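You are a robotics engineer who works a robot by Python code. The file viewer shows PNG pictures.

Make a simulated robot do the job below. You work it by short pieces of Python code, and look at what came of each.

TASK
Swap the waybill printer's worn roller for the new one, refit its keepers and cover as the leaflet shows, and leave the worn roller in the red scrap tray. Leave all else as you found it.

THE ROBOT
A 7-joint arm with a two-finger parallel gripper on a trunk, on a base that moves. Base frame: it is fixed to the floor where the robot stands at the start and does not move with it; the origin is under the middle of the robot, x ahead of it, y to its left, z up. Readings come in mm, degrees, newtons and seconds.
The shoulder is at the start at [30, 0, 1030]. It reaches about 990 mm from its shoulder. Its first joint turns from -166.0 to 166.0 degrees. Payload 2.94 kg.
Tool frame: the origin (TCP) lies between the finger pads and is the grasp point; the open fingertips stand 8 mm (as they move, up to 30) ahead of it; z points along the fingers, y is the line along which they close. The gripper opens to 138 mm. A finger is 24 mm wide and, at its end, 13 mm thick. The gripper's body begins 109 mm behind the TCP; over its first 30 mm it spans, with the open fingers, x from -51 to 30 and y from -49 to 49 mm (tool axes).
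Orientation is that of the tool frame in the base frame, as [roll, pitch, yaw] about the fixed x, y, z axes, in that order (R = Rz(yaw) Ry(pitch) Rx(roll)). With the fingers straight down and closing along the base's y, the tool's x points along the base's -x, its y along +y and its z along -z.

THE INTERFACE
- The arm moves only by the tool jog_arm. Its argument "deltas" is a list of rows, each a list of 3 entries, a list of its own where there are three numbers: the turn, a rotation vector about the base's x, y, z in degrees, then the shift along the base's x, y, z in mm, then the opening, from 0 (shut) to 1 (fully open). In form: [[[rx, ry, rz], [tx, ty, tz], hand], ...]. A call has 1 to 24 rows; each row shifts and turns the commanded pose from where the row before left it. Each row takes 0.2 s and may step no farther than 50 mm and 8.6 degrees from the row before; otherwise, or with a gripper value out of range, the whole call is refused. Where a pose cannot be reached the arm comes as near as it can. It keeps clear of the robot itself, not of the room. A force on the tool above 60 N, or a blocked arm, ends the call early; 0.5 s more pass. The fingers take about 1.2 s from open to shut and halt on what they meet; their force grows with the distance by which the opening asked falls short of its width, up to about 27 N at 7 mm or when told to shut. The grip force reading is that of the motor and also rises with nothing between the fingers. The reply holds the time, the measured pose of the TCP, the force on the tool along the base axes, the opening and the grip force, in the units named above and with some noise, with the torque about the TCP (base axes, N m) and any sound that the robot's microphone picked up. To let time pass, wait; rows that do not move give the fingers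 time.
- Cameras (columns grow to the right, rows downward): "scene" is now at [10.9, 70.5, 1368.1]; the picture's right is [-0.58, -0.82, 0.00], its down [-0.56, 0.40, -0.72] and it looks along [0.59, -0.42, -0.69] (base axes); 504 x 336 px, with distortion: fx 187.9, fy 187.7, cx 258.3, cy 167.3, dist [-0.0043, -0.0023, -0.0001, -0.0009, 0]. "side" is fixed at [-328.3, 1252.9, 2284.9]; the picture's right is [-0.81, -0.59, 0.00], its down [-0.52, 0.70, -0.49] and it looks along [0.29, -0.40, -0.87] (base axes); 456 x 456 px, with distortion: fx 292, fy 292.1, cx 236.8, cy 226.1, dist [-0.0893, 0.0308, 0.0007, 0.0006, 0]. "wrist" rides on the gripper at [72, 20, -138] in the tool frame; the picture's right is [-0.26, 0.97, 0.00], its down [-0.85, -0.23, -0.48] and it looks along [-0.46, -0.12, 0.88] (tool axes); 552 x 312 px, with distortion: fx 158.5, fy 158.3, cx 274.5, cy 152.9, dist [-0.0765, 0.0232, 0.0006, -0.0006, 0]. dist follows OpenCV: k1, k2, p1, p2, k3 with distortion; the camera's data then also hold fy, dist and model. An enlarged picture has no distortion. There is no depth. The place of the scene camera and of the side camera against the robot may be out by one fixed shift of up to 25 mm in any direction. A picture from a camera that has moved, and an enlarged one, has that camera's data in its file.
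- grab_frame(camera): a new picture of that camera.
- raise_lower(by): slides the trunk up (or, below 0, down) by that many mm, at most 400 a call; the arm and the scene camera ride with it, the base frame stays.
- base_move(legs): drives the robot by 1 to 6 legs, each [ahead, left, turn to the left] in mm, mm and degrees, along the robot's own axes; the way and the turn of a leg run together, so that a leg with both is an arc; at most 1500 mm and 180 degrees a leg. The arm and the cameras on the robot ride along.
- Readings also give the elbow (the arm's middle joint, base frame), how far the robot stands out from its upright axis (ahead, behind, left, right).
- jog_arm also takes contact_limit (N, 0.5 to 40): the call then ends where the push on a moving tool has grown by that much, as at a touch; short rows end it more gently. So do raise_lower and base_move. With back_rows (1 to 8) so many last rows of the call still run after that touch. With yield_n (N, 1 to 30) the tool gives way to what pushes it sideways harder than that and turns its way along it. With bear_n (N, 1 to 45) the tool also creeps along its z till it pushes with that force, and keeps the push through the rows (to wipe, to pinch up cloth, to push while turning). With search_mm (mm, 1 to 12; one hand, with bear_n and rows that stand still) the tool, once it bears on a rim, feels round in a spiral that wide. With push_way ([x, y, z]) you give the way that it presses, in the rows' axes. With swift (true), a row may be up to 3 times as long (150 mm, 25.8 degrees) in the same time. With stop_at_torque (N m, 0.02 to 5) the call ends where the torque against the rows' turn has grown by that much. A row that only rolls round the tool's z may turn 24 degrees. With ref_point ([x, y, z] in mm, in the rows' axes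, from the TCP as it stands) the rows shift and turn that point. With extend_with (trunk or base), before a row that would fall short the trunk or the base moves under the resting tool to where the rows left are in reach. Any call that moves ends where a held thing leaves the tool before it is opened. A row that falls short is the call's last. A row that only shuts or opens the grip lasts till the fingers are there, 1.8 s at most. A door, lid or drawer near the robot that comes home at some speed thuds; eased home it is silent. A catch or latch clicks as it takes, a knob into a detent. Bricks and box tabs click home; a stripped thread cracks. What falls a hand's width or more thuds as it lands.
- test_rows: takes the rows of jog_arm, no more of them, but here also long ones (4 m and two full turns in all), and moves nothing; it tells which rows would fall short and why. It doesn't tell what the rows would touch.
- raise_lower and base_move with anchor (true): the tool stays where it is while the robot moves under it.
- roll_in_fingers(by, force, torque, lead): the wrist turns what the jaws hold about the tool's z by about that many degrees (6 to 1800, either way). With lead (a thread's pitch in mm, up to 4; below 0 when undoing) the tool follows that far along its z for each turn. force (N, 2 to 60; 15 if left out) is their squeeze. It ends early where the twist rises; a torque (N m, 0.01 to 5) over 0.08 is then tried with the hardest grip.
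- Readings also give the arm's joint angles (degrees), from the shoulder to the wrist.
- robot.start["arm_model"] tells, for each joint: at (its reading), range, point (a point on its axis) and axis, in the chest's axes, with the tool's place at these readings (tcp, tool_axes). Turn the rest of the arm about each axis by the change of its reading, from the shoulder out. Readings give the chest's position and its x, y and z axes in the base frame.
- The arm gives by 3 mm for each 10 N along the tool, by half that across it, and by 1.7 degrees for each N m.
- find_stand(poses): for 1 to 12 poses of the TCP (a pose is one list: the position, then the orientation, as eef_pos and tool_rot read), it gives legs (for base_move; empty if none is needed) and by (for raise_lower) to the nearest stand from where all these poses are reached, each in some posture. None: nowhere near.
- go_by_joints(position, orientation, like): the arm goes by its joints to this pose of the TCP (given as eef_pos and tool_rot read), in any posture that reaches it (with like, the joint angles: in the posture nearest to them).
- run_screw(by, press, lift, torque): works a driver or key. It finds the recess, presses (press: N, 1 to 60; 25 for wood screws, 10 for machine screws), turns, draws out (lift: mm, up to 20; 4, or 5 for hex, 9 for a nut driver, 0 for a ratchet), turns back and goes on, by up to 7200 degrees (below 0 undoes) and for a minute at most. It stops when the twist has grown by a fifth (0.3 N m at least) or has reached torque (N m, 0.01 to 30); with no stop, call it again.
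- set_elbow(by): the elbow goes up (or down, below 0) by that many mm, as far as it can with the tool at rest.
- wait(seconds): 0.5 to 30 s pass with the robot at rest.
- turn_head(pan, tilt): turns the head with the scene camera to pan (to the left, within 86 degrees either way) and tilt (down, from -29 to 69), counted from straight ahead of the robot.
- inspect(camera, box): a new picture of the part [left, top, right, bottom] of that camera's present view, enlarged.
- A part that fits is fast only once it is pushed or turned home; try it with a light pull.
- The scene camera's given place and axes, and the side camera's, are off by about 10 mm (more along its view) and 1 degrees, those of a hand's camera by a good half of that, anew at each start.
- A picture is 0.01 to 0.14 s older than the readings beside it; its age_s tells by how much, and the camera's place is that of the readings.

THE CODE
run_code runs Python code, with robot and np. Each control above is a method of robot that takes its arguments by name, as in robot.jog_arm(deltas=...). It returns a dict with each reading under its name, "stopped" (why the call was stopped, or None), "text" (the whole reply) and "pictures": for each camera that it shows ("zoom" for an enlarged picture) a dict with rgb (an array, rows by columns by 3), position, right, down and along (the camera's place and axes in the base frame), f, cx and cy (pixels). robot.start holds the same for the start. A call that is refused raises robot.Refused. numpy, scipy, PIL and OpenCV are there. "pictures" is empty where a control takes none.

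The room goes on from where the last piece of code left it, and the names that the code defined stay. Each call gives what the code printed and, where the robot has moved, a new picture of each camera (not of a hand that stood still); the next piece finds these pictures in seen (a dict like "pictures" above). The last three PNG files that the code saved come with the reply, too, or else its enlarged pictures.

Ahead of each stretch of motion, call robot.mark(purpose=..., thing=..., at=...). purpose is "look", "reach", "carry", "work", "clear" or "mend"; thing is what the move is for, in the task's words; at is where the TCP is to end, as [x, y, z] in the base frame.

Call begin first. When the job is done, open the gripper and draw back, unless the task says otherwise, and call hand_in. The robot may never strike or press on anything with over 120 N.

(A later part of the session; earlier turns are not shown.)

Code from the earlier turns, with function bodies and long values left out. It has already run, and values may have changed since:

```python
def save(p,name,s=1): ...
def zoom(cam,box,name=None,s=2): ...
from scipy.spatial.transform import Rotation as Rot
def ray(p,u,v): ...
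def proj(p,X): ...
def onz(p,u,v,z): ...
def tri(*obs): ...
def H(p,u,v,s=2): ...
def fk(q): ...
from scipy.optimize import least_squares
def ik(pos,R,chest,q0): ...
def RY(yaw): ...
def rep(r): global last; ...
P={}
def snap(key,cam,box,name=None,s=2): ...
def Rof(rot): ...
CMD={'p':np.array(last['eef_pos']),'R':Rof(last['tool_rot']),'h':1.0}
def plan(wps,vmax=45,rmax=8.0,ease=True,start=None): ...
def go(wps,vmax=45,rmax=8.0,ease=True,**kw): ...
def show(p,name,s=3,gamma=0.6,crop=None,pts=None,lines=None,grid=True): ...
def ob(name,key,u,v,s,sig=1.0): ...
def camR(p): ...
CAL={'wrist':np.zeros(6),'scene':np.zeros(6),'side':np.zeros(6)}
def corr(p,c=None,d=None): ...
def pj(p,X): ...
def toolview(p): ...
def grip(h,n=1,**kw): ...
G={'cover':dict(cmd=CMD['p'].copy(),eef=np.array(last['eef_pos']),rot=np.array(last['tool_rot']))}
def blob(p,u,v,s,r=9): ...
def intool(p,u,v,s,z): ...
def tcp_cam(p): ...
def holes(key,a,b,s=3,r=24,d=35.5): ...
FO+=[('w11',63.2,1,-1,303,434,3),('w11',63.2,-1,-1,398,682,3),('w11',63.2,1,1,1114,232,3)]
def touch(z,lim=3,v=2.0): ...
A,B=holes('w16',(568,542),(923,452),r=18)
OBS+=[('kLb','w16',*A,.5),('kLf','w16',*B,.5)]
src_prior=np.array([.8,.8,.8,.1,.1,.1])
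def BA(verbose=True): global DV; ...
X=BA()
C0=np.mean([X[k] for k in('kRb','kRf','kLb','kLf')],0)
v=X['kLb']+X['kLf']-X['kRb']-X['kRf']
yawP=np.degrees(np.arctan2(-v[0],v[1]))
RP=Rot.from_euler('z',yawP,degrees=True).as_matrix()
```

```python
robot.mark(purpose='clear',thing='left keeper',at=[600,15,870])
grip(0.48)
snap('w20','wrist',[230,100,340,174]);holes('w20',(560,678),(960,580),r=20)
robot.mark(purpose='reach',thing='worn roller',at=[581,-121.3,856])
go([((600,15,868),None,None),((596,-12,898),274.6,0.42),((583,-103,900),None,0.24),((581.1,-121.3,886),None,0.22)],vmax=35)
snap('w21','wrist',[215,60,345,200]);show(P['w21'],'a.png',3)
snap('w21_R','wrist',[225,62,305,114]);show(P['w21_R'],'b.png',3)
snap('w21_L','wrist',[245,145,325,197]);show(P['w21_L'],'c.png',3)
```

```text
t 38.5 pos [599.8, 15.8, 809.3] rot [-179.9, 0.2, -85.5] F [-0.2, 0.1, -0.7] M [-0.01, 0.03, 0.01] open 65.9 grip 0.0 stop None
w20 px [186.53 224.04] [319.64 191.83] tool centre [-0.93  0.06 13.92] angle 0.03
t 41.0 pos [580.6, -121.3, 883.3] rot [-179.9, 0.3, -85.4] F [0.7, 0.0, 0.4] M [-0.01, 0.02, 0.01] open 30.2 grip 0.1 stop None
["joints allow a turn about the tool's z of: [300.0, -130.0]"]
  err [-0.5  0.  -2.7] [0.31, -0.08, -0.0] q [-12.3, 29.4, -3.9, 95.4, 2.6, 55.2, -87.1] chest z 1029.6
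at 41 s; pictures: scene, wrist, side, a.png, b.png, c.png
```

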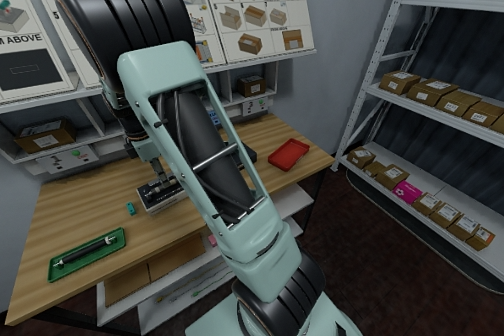

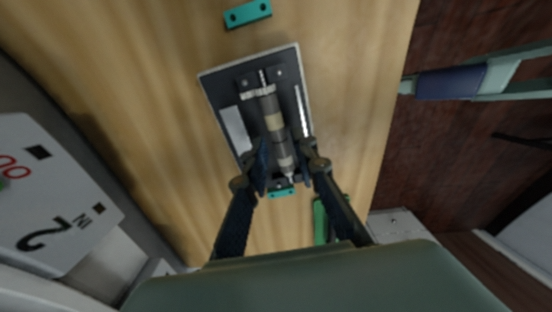

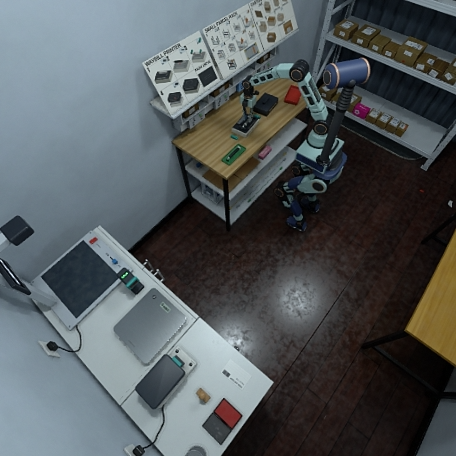

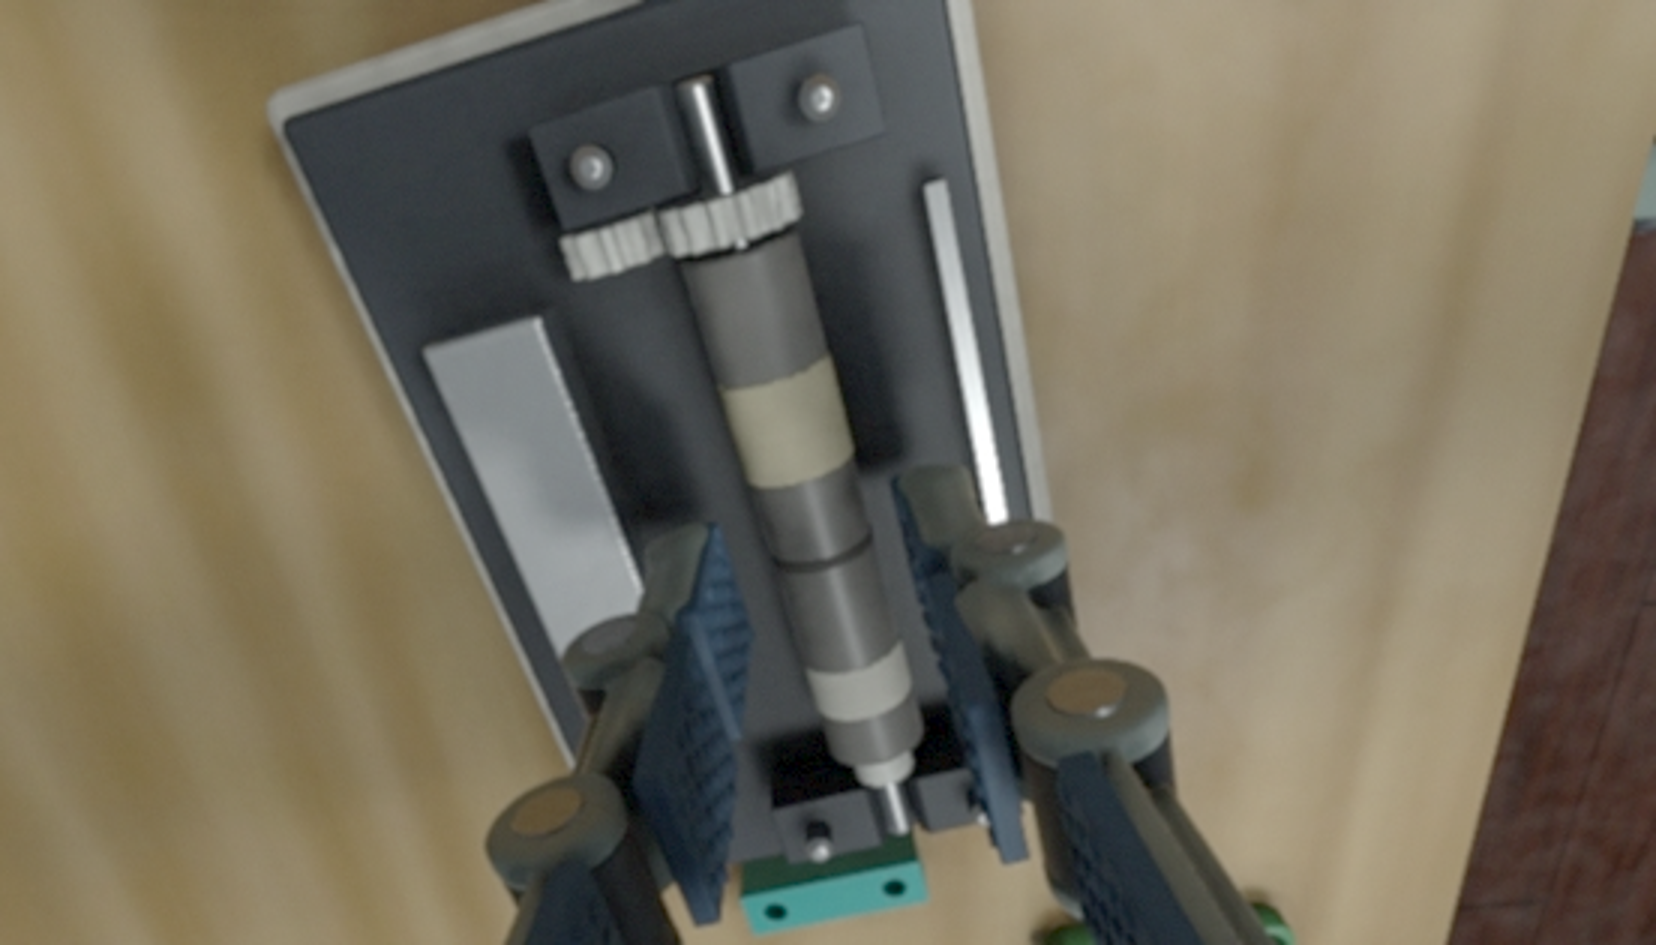

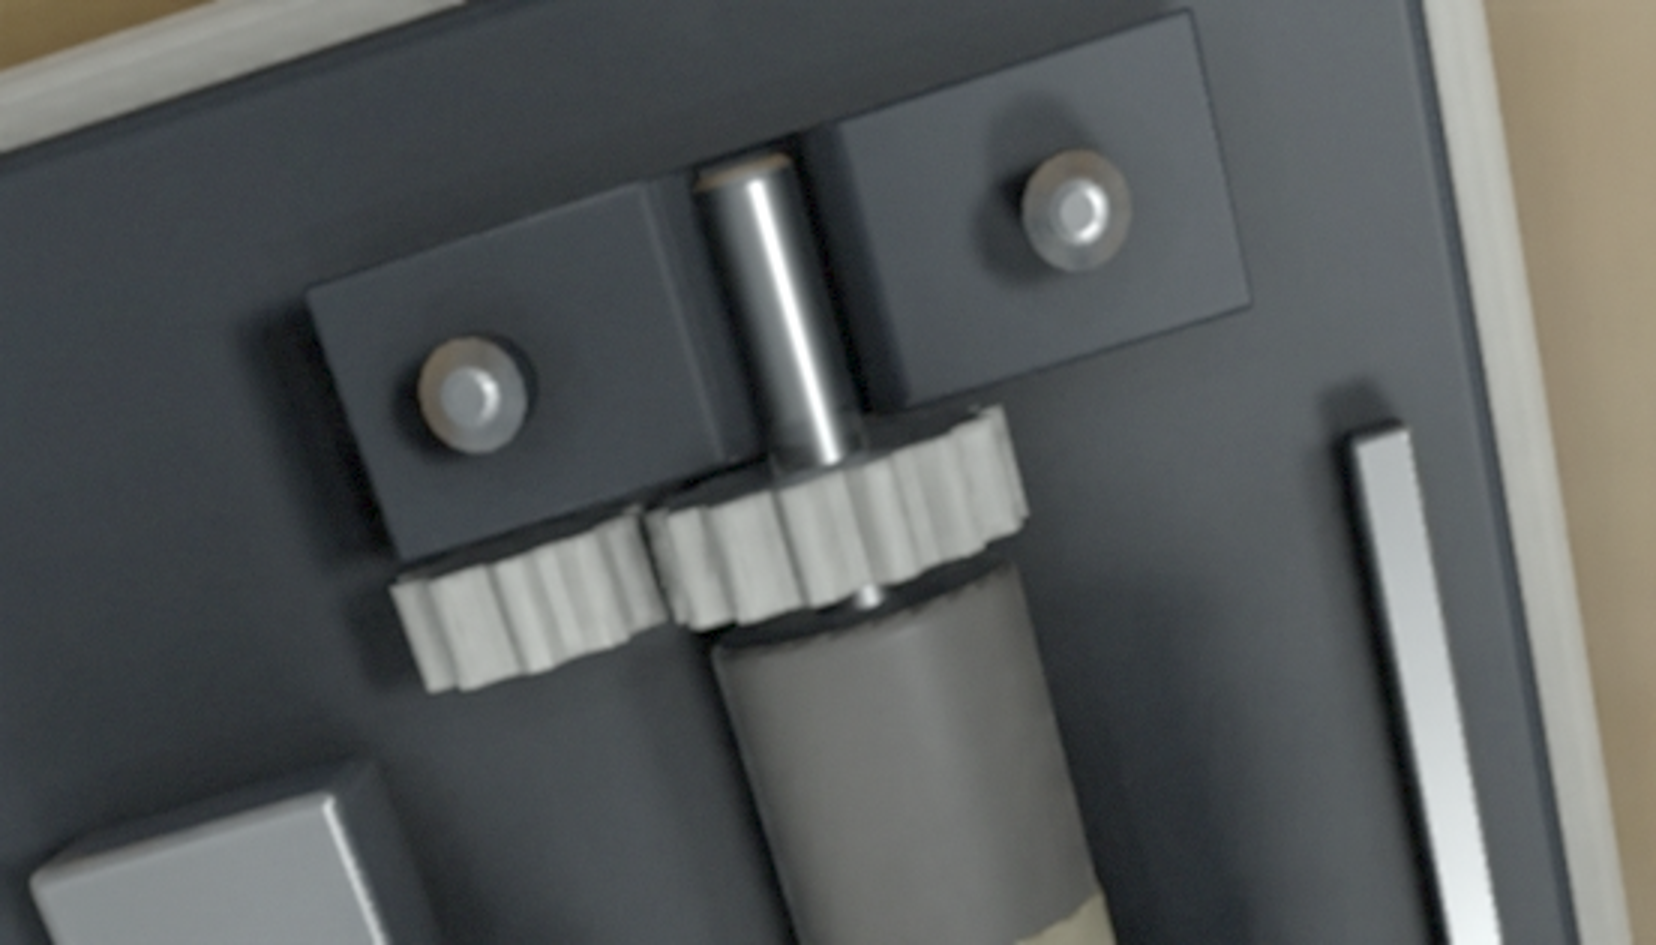

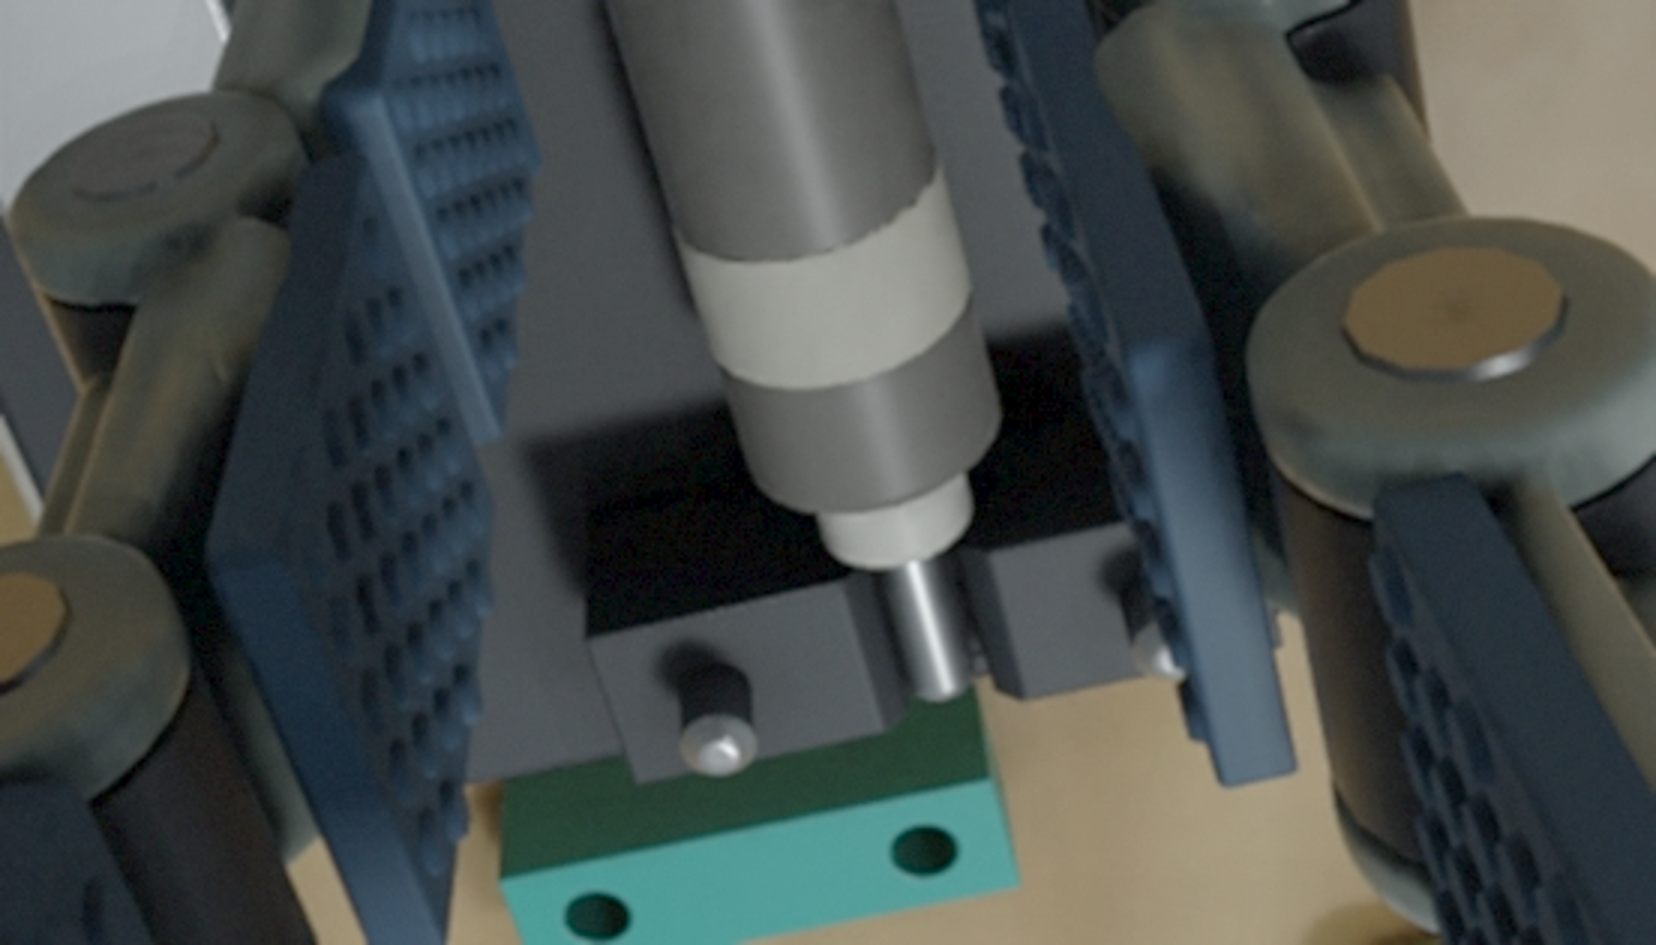

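```python
M={'pinRb':(18,-70,848),'pinRf':(-18,-70,848),'pinLb':(18,70,848),'pinLf':(-18,70,848),'headFR':(37.3,-49.5,837.3),'headBR':(58.6,-50,837.3),'headFL':(37.3,49.5,837.3),'headBL':(58.6,50,837.3)}
def pose_vs(obs,C=None,Rp=None,model=None,verbose=True):
    """obs: (key,name,u,v,s). Gives TCP place in the printer frame, and tool rotation error vs. printer."""
    model=model or M
    key0=obs[0][0];Rt0=RP.T@Rof(P[key0]['rot']).as_matrix();p0=RP.T@(P[key0]['eef']-[C0[0],C0[1],0])
    V={k:corr(toolview(P[k])) for k in {o[0] for o in obs}}
    def f(x):
        Rt=Rot.from_rotvec(np.radians(x[3:])).as_matrix()@Rt0
        res=[(pj(V[k],Rt.T@(np.array(model[n])-x[:3]))[0]-((u+.5)/s-.5,(v+.5)/s-.5))/0.6 for k,n,u,v,s in obs]
        return np.concatenate(res+[x[3:]/[.12,.12,.3],(x[:3]-p0)/3])
    s=least_squares(f,np.r_[p0,0,0,0]);x=s.x
    with np.printoptions(precision=2):
        print('TCP in printer frame',x[:3],'rot corr',x[3:],'by eef',p0,'by cam',RP.T@(tcp_cam(P[key0])-[C0[0],C0[1],0]),'res',np.abs(s.fun[:2*len(obs)]).max().round(1))
    return x[:3],Rot.from_rotvec(np.radians(x[3:])).as_matrix()@Rt0
p21,R21=pose_vs([('w21_R','pinRb',468,399,3),('w21_R','pinRf',1078,213,3),('w21_L','pinLb',718,750,3),('w21','headFR',541,316,3),('w21','headBR',422,351,3)])
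def inP(key,u,v,s,z,pose):
    o,d=ray(*H(corr(toolview(P[key])),u,v,s));o=pose[0]+pose[1]@o;d=pose[1]@d
    return o+d*(z-o[2])/d[2]
for n,uv in [('blk BRo',(305,293)),('blk FRo',(1192,7)),('blk FRi',(1251,302)),('blk BRi',(401,563)),('ch',(641,183)),('ch',(721,459)),('ch',(838,124)),('ch',(909,406))]: print(n,inP('w21_R',*uv,3,841.7,(p21,R21)))
for n,uv in [('shaft end',(696,192)),('shaft end',(795,160)),('gear',(645,515)),('gear',(1002,405)),('gear',(1029,515)),('rub',(712,650)),('rub',(1015,563))]: print(n,inP('w21_R',*uv,3,838,(p21,R21)))
for n,uv in [('rub',(700,330)),('rub',(972,300)),('col',(820,535)),('col',(972,510))]: print(n,inP('w21_L',*uv,3,838,(p21,R21)))
```

```text
TCP in printer frame [  0.13   0.13 882.31] rot corr [ 0.06 -0.01  0.06] by eef [ -0.46   0.06 883.3 ] by cam [  0.07   0.51 882.12] res 2.2
blk BRo [ 26.6 -77.6 841.7]
blk FRo [-26.9 -78.  841.7]
blk FRi [-26.8 -62.6 841.7]
blk BRi [ 26.6 -62.1 841.7]
ch [  5.7 -77.8 841.7]
ch [  5.8 -62.6 841.7]
ch [ -6.1 -77.7 841.7]
ch [ -5.9 -62.4 841.7]
shaft end [  3.2 -76.5 838. ]
shaft end [ -2.9 -76.6 838. ]
gear [ 11.8 -60.5 838. ]
gear [-11.2 -60.7 838. ]
gear [-11.2 -54.2 838. ]
rub [ 10.3 -51.8 838. ]
rub [ -9.6 -51.8 838. ]
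rub [ 10.9  37.9 838. ]
rub [ -9.6  40.7 838. ]
col [  6.6  59.2 838. ]
col [ -5.5  59.9 838. ]
at 41 s; pictures: none, as the robot has not moved
```

```python
go([((581.1,-121.3,860),None,0.21)],vmax=12)
if abs(last['wrist_force'][2])<3:
    r=grip(0.0)
    snap('w22_R','wrist',[220,58,300,110]);show(P['w22_R'],'a.png',3)
    snap('w22_L','wrist',[245,160,325,212]);show(P['w22_L'],'b.png',3)
    snap('w22','wrist',[215,55,345,210])
    G['roller']=dict(cmd=CMD['p'].copy(),eef=np.array(last['eef_pos']),rot=np.array(last['tool_rot']),cam=tcp_cam(P['w22']));print(G['roller'])
    robot.mark(purpose='carry',thing='worn roller',at=(CMD['p']+[0,0,24]).tolist())
    go([(CMD['p']+[0,0,24],None,None)],vmax=6)
    snap('w23','wrist',[215,55,345,210]);show(P['w23'],'c.png',3)
    snap('w23_R','wrist',[220,58,300,110]);snap('w23_L','wrist',[245,160,325,212])
    snap('s23','side',[212,82,288,158])
```

```text
t 42.3 pos [580.9, -120.8, 857.4] rot [179.9, 0.2, -85.4] F [0.0, -0.5, 0.1] M [0.02, 0.0, 0.01] open 29.3 grip 0.0 stop None
["joints allow a turn about the tool's z of: [300.0, -130.0]"]
  err [-0.2  0.5 -2.6] [0.19, 0.12, 0.0] q [-12.0, 31.4, -3.6, 96.7, 2.7, 52.0, -87.2] chest z 1029.6
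t 43.1 pos [581.0, -120.8, 857.3] rot [179.9, 0.2, -85.4] F [0.1, 0.3, 0.4] M [0.01, 0.01, 0.01] open 19.8 grip 26.9 stop None
{'cmd': array([ 581.1, -121.3,  860. ]), 'eef': array([ 581. , -120.8,  857.3]), 'rot': array([179.9,   0.2, -85.4]), 'cam': array([ 580.7, -121. ,  858. ])}
t 44.7 pos [578.9, -121.8, 881.4] rot [180.0, 0.1, -85.4] F [0.8, -0.8, -0.7] M [-0.02, 0.0, -0.04] open 19.8 grip 27.0 stop None
["joints allow a turn about the tool's z of: [300.0, -130.0]"]
  err [-2.2 -0.5 -2.6] [0.1, 0.01, -0.0] q [-13.5, 29.4, -5.5, 95.8, 3.6, 55.0, -87.9] chest z 1029.8
at 45 s; pictures: scene, wrist, side, a.png, b.png, c.png
```

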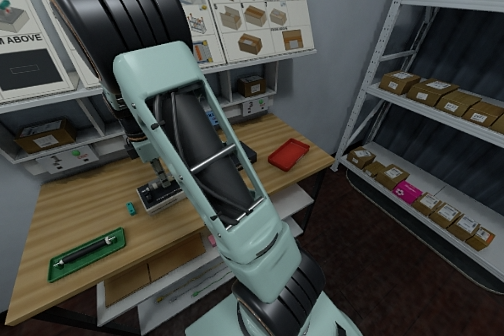

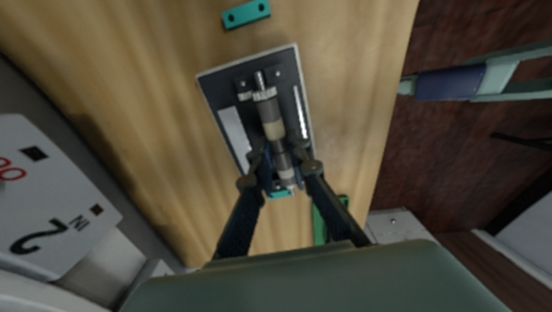

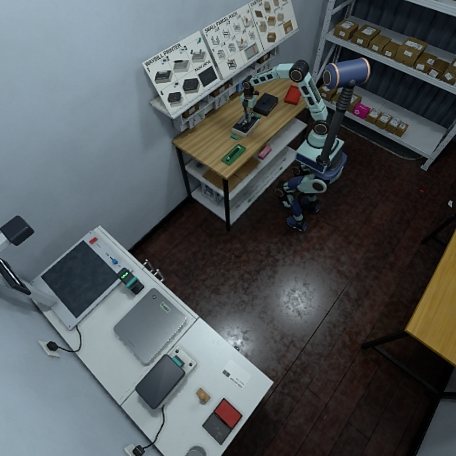

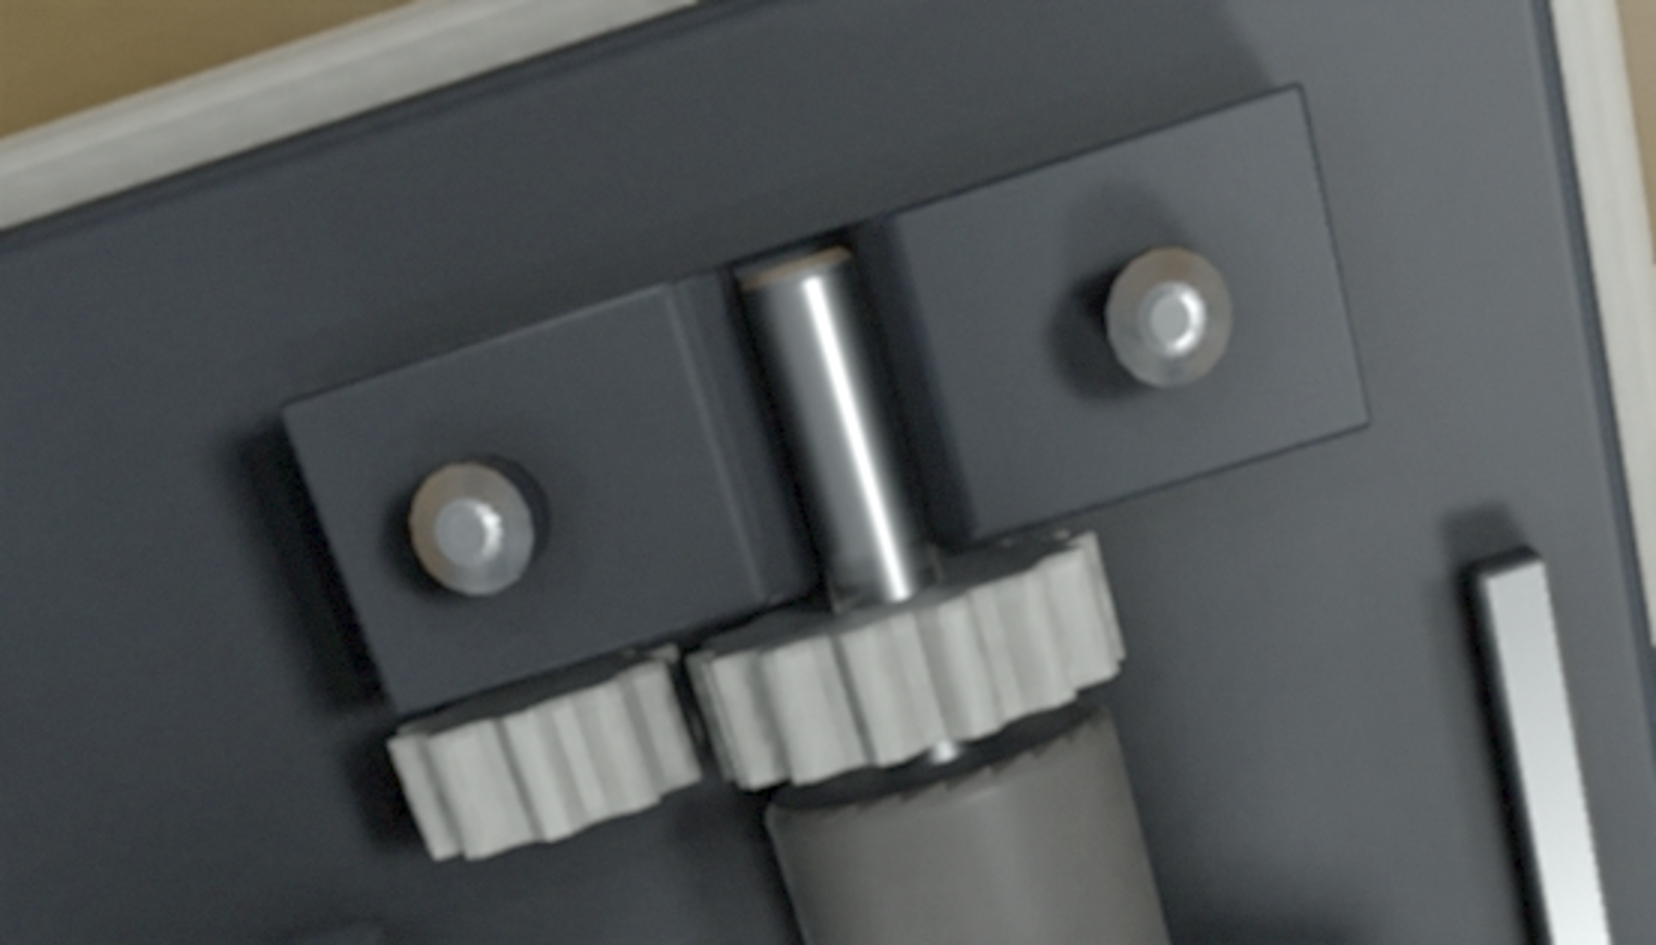

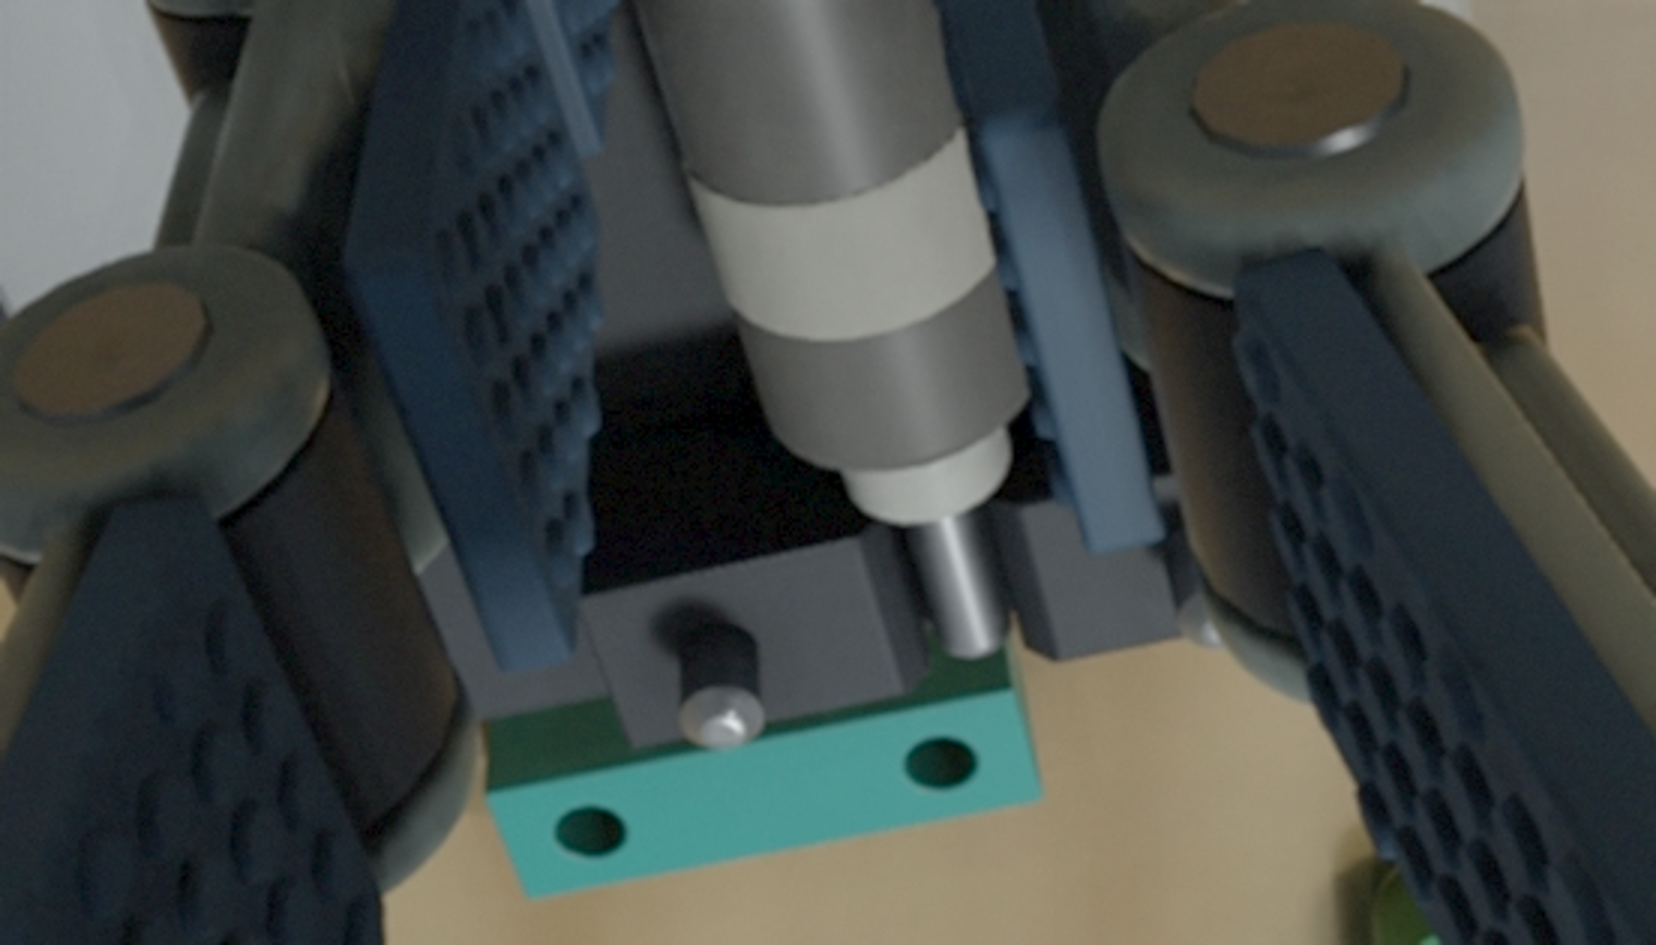

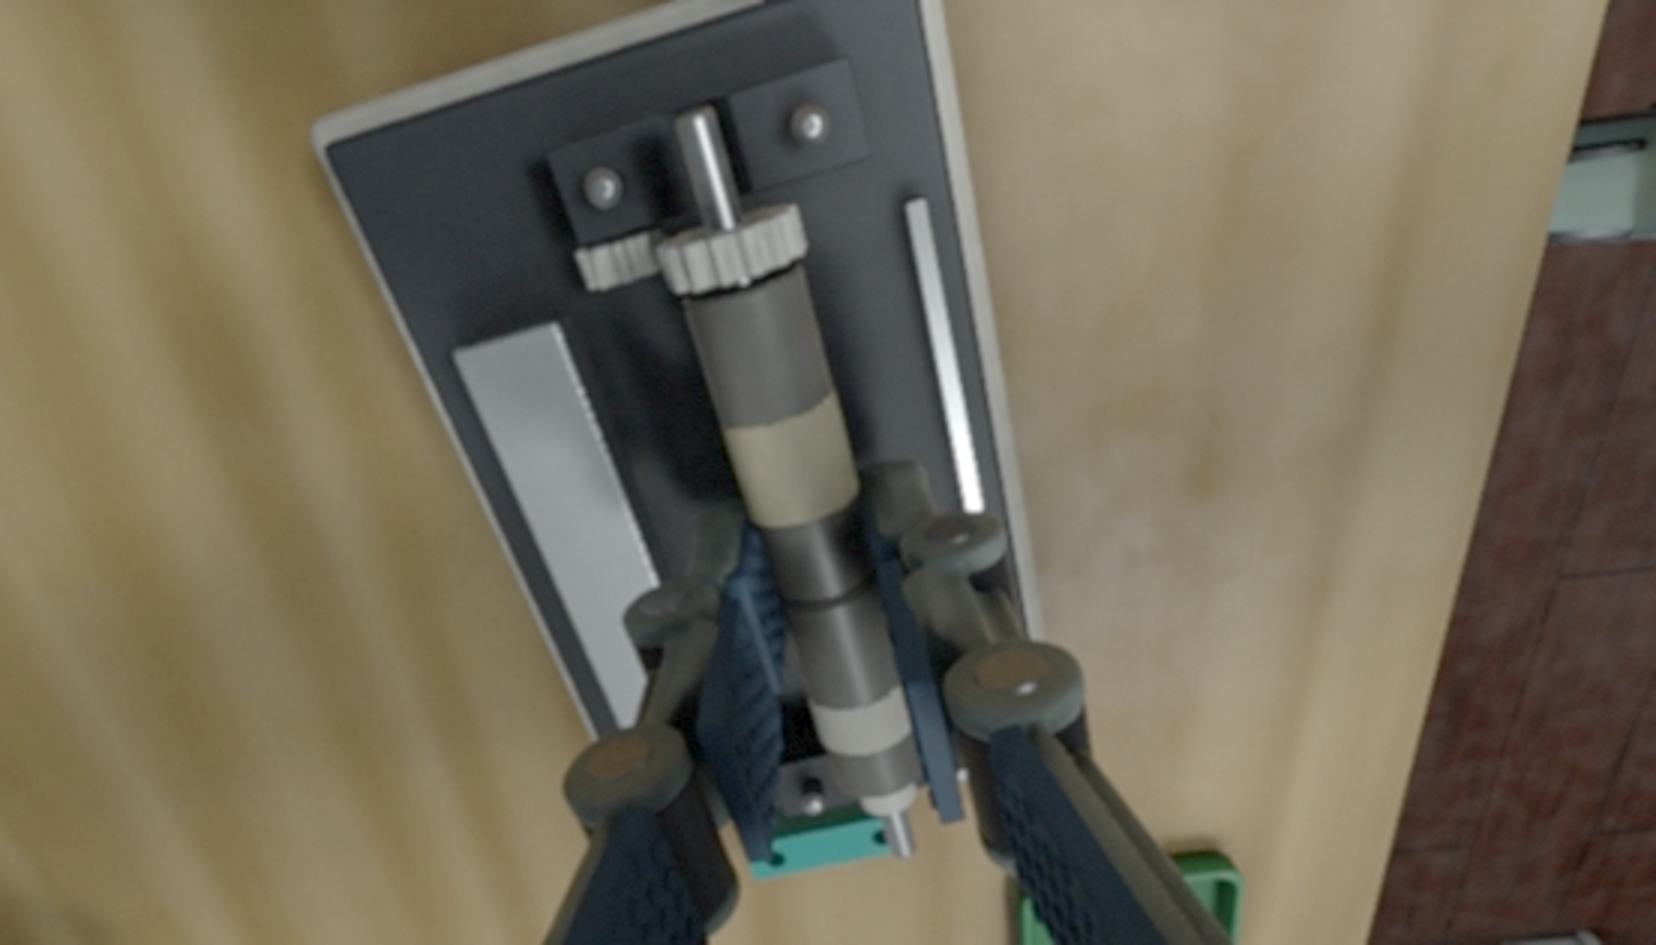

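```python
p22,R22=pose_vs([('w22_R','pinRb',464,531,3),('w22_R','pinRf',1170,320,3),('w22_L','pinLb',722,723,3)])
rc=np.mean([X[k] for k in('redBL','redFL','redFR','redBR')],0);print(rc,[X[k] for k in('redBL','redFL','redFR','redBR')])
wps=[((578,-145,915),None,None),((530,-420,920),280,None),((495,-615,895),284.4,None),((rc[0],rc[1],855),284.4,None)]
rows,_=plan(wps,vmax=45);t=robot.test_rows(deltas=rows+[[[0,0,0],[0,0,-42],0]])['text'];print(t)
if 'every row' in t:
    robot.mark(purpose='carry',thing='worn roller',at=[rc[0],rc[1],814])
    go(wps,vmax=45)
    snap('w24','wrist',[170,20,400,240]);show(P['w24'],'a.png',2.5)
    snap('c24','scene',[250,122,330,182]);show(P['c24'],'b.png',2)
    snap('c24_pr','scene',[118,155,211,217]);show(P['c24_pr'],'c.png',3)
```

```text
TCP in printer frame [ -0.41  -0.22 856.99] rot corr [ 0.14 -0.01  0.04] by eef [ -0.02   0.53 857.3 ] by cam [ -0.34   0.4  858.04] res 1.6
[ 490.9 -638.3  811.3] [array([ 518.9, -534.2,  808.8]), array([ 415.8, -558.2,  810. ]), array([ 462. , -741.3,  816.1]), array([ 567. , -719.7,  810.5])]
every row is in reach
t 47.8 pos [488.3, -636.8, 856.1] rot [179.8, 0.0, -75.6] F [-0.4, 0.3, -1.0] M [-0.08, 0.02, 0.03] open 19.8 grip 27.0 stop None
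["joints allow a turn about the tool's z of: [360.0, -50.0]"]
  err [-2.6  1.5  1.1] [-0.05, 0.19, 0.0] q [39.3, 44.1, -11.4, 75.0, 8.9, 61.7, -156.0] chest z 1028.4
at 48 s; pictures: scene, wrist, side, a.png, b.png, c.png
```

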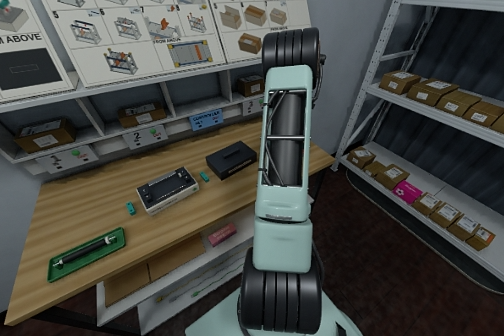

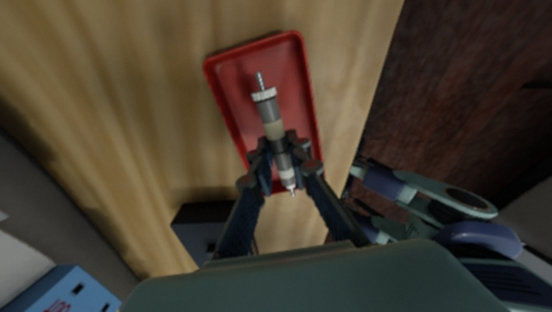

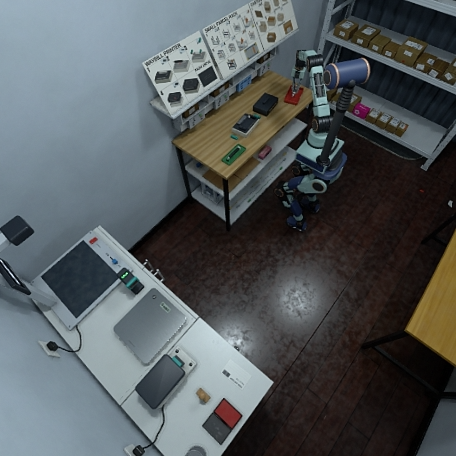

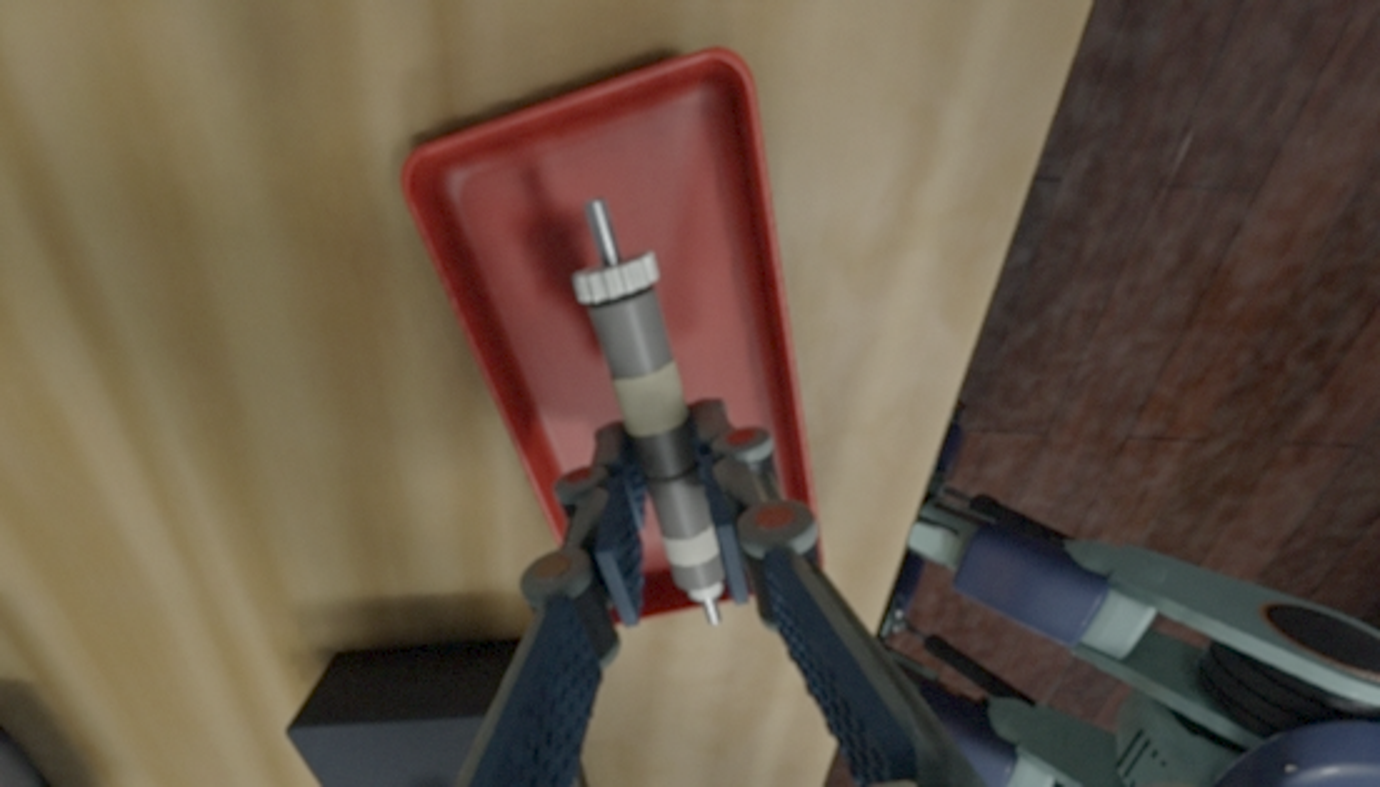

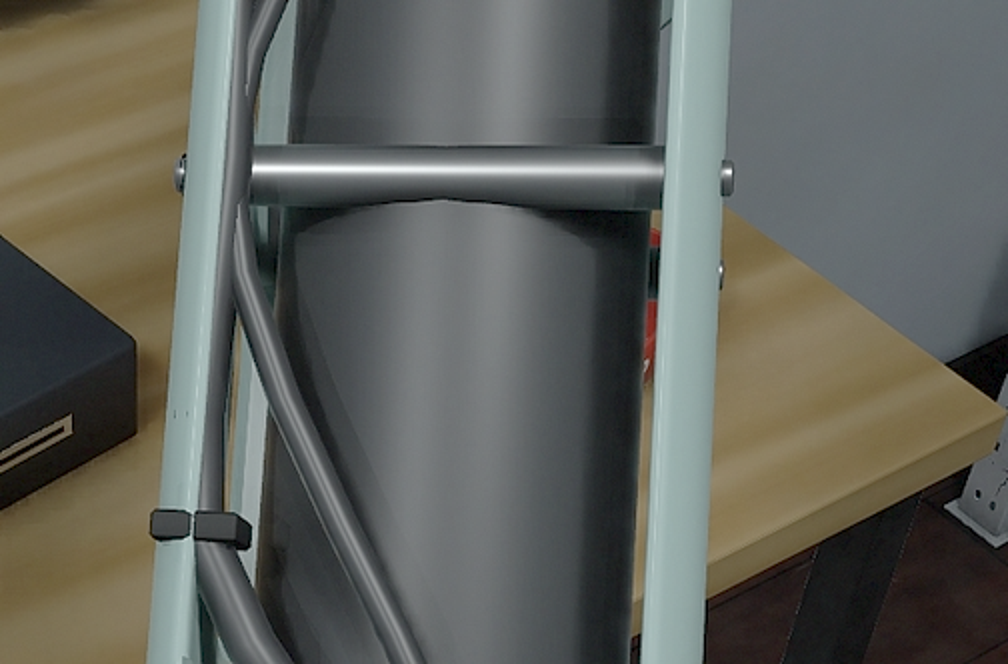

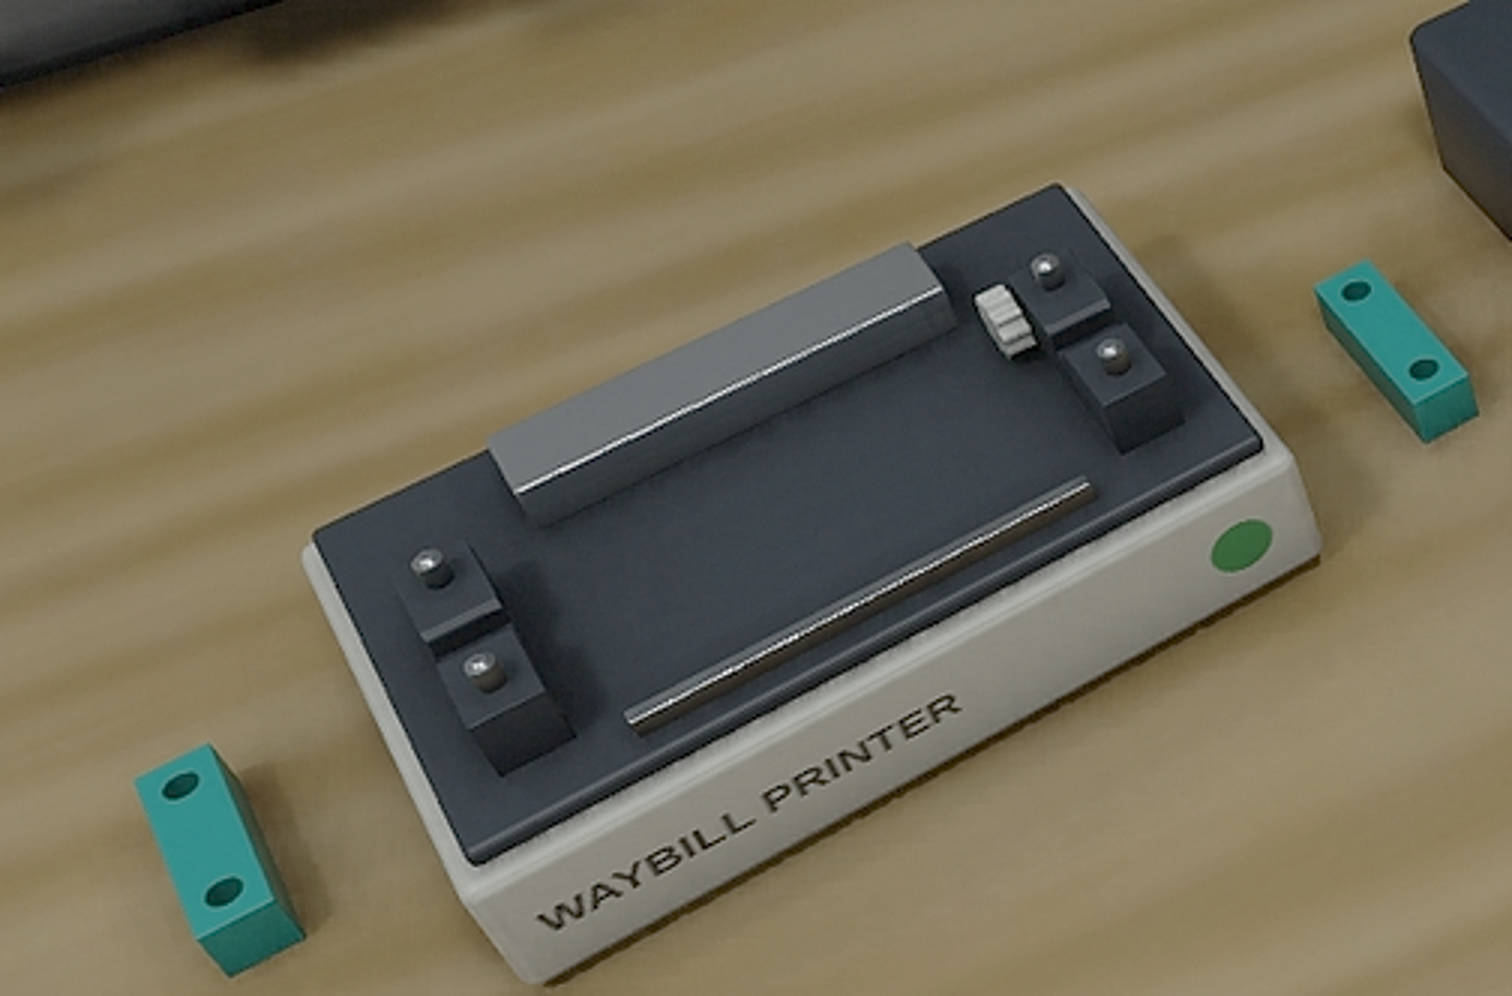

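```python
zt=last['eef_pos'][2]-810
e=[intool(P['w24'],u,v,2.5,zt) for u,v in [(398,160),(745,38),(640,620),(740,598),(560,540),(815,520)]];print(e)
if e[0][0]>86 and e[2][0]<-86:
    go([((rc[0],rc[1],820),None,None)],vmax=16)
    r=touch(804)
    snap('w25','wrist',[170,20,400,240]);show(P['w25'],'a.png',2.5)
```

```text
[array([102.2, -55.5,  46.1]), array([103.1,  48.9,  46.1]), array([-92.3, -36.2,  46.1]), array([-91.4,  10.9,  46.1]), array([-40. , -56.4,  46.1]), array([-58.2,  48.5,  46.1])]
t 48.9 pos [489.6, -637.4, 818.7] rot [-180.0, -0.1, -75.7] F [-0.6, -0.4, -1.2] M [0.02, -0.03, 0.0] open 19.8 grip 27.0 stop None
["joints allow a turn about the tool's z of: [360.0, -50.0]"]
  err [-1.3  0.9 -1.3] [-0.1, -0.02, -0.1] q [39.7, 47.0, -10.6, 76.1, 9.1, 57.6, -156.0] chest z 1028.4
t 50.5 pos [489.3, -638.1, 811.7] rot [-180.0, -0.2, -75.7] F [-0.9, 0.0, -0.4] M [0.02, -0.02, -0.03] open 19.8 grip 26.9 stop stopped in row 6: the force on the tool changed by as much as was asked; the commanded pose now lies on the row's line, as far along as the tool got
t: 50.5
eef_pos: [489.3, -638.1, 811.7]
tool_rot: [-180.0, -0.2, -75.7]
wrist_force: [-0.9, 0.0, -0.4]
moment: [0.02, -0.02, -0.03]
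opening: 19.8
grip_force: 26.9
joint angles: [39.8, 47.5, -10.5, 76.2, 9.0, 57.0, -156.1]
elbow: [293.4, -395.6, 1248.5]
joints allow a turn about the tool's z of: [360.0, -50.0]
trunk travel left (down, up): [-248.0, 205.0]
robot x, y, heading: [42.4, -207.8, 0.0]
stands out: [498.0, 283.0, 283.0, 530.0]
chest position: [43.0, -206.1, 1028.4]
chest axes: [[1.0, 0.0017, 0.0], [-0.0017, 1.0, 0.0], [0.0, 0.0, 1.0]]
head pan, tilt: [-35.4, 43.6]
stopped in row 6: the force on the tool changed by as much as was asked; the commanded pose now lies on the row's line, as far along as the tool got
  err [0. 0. 0.] [-0.19, -0.05, -0.1] q [39.8, 47.5, -10.5, 76.2, 9.0, 57.0, -156.1] chest z 1028.4
at 51 s; pictures: scene, wrist, side, a.png
```

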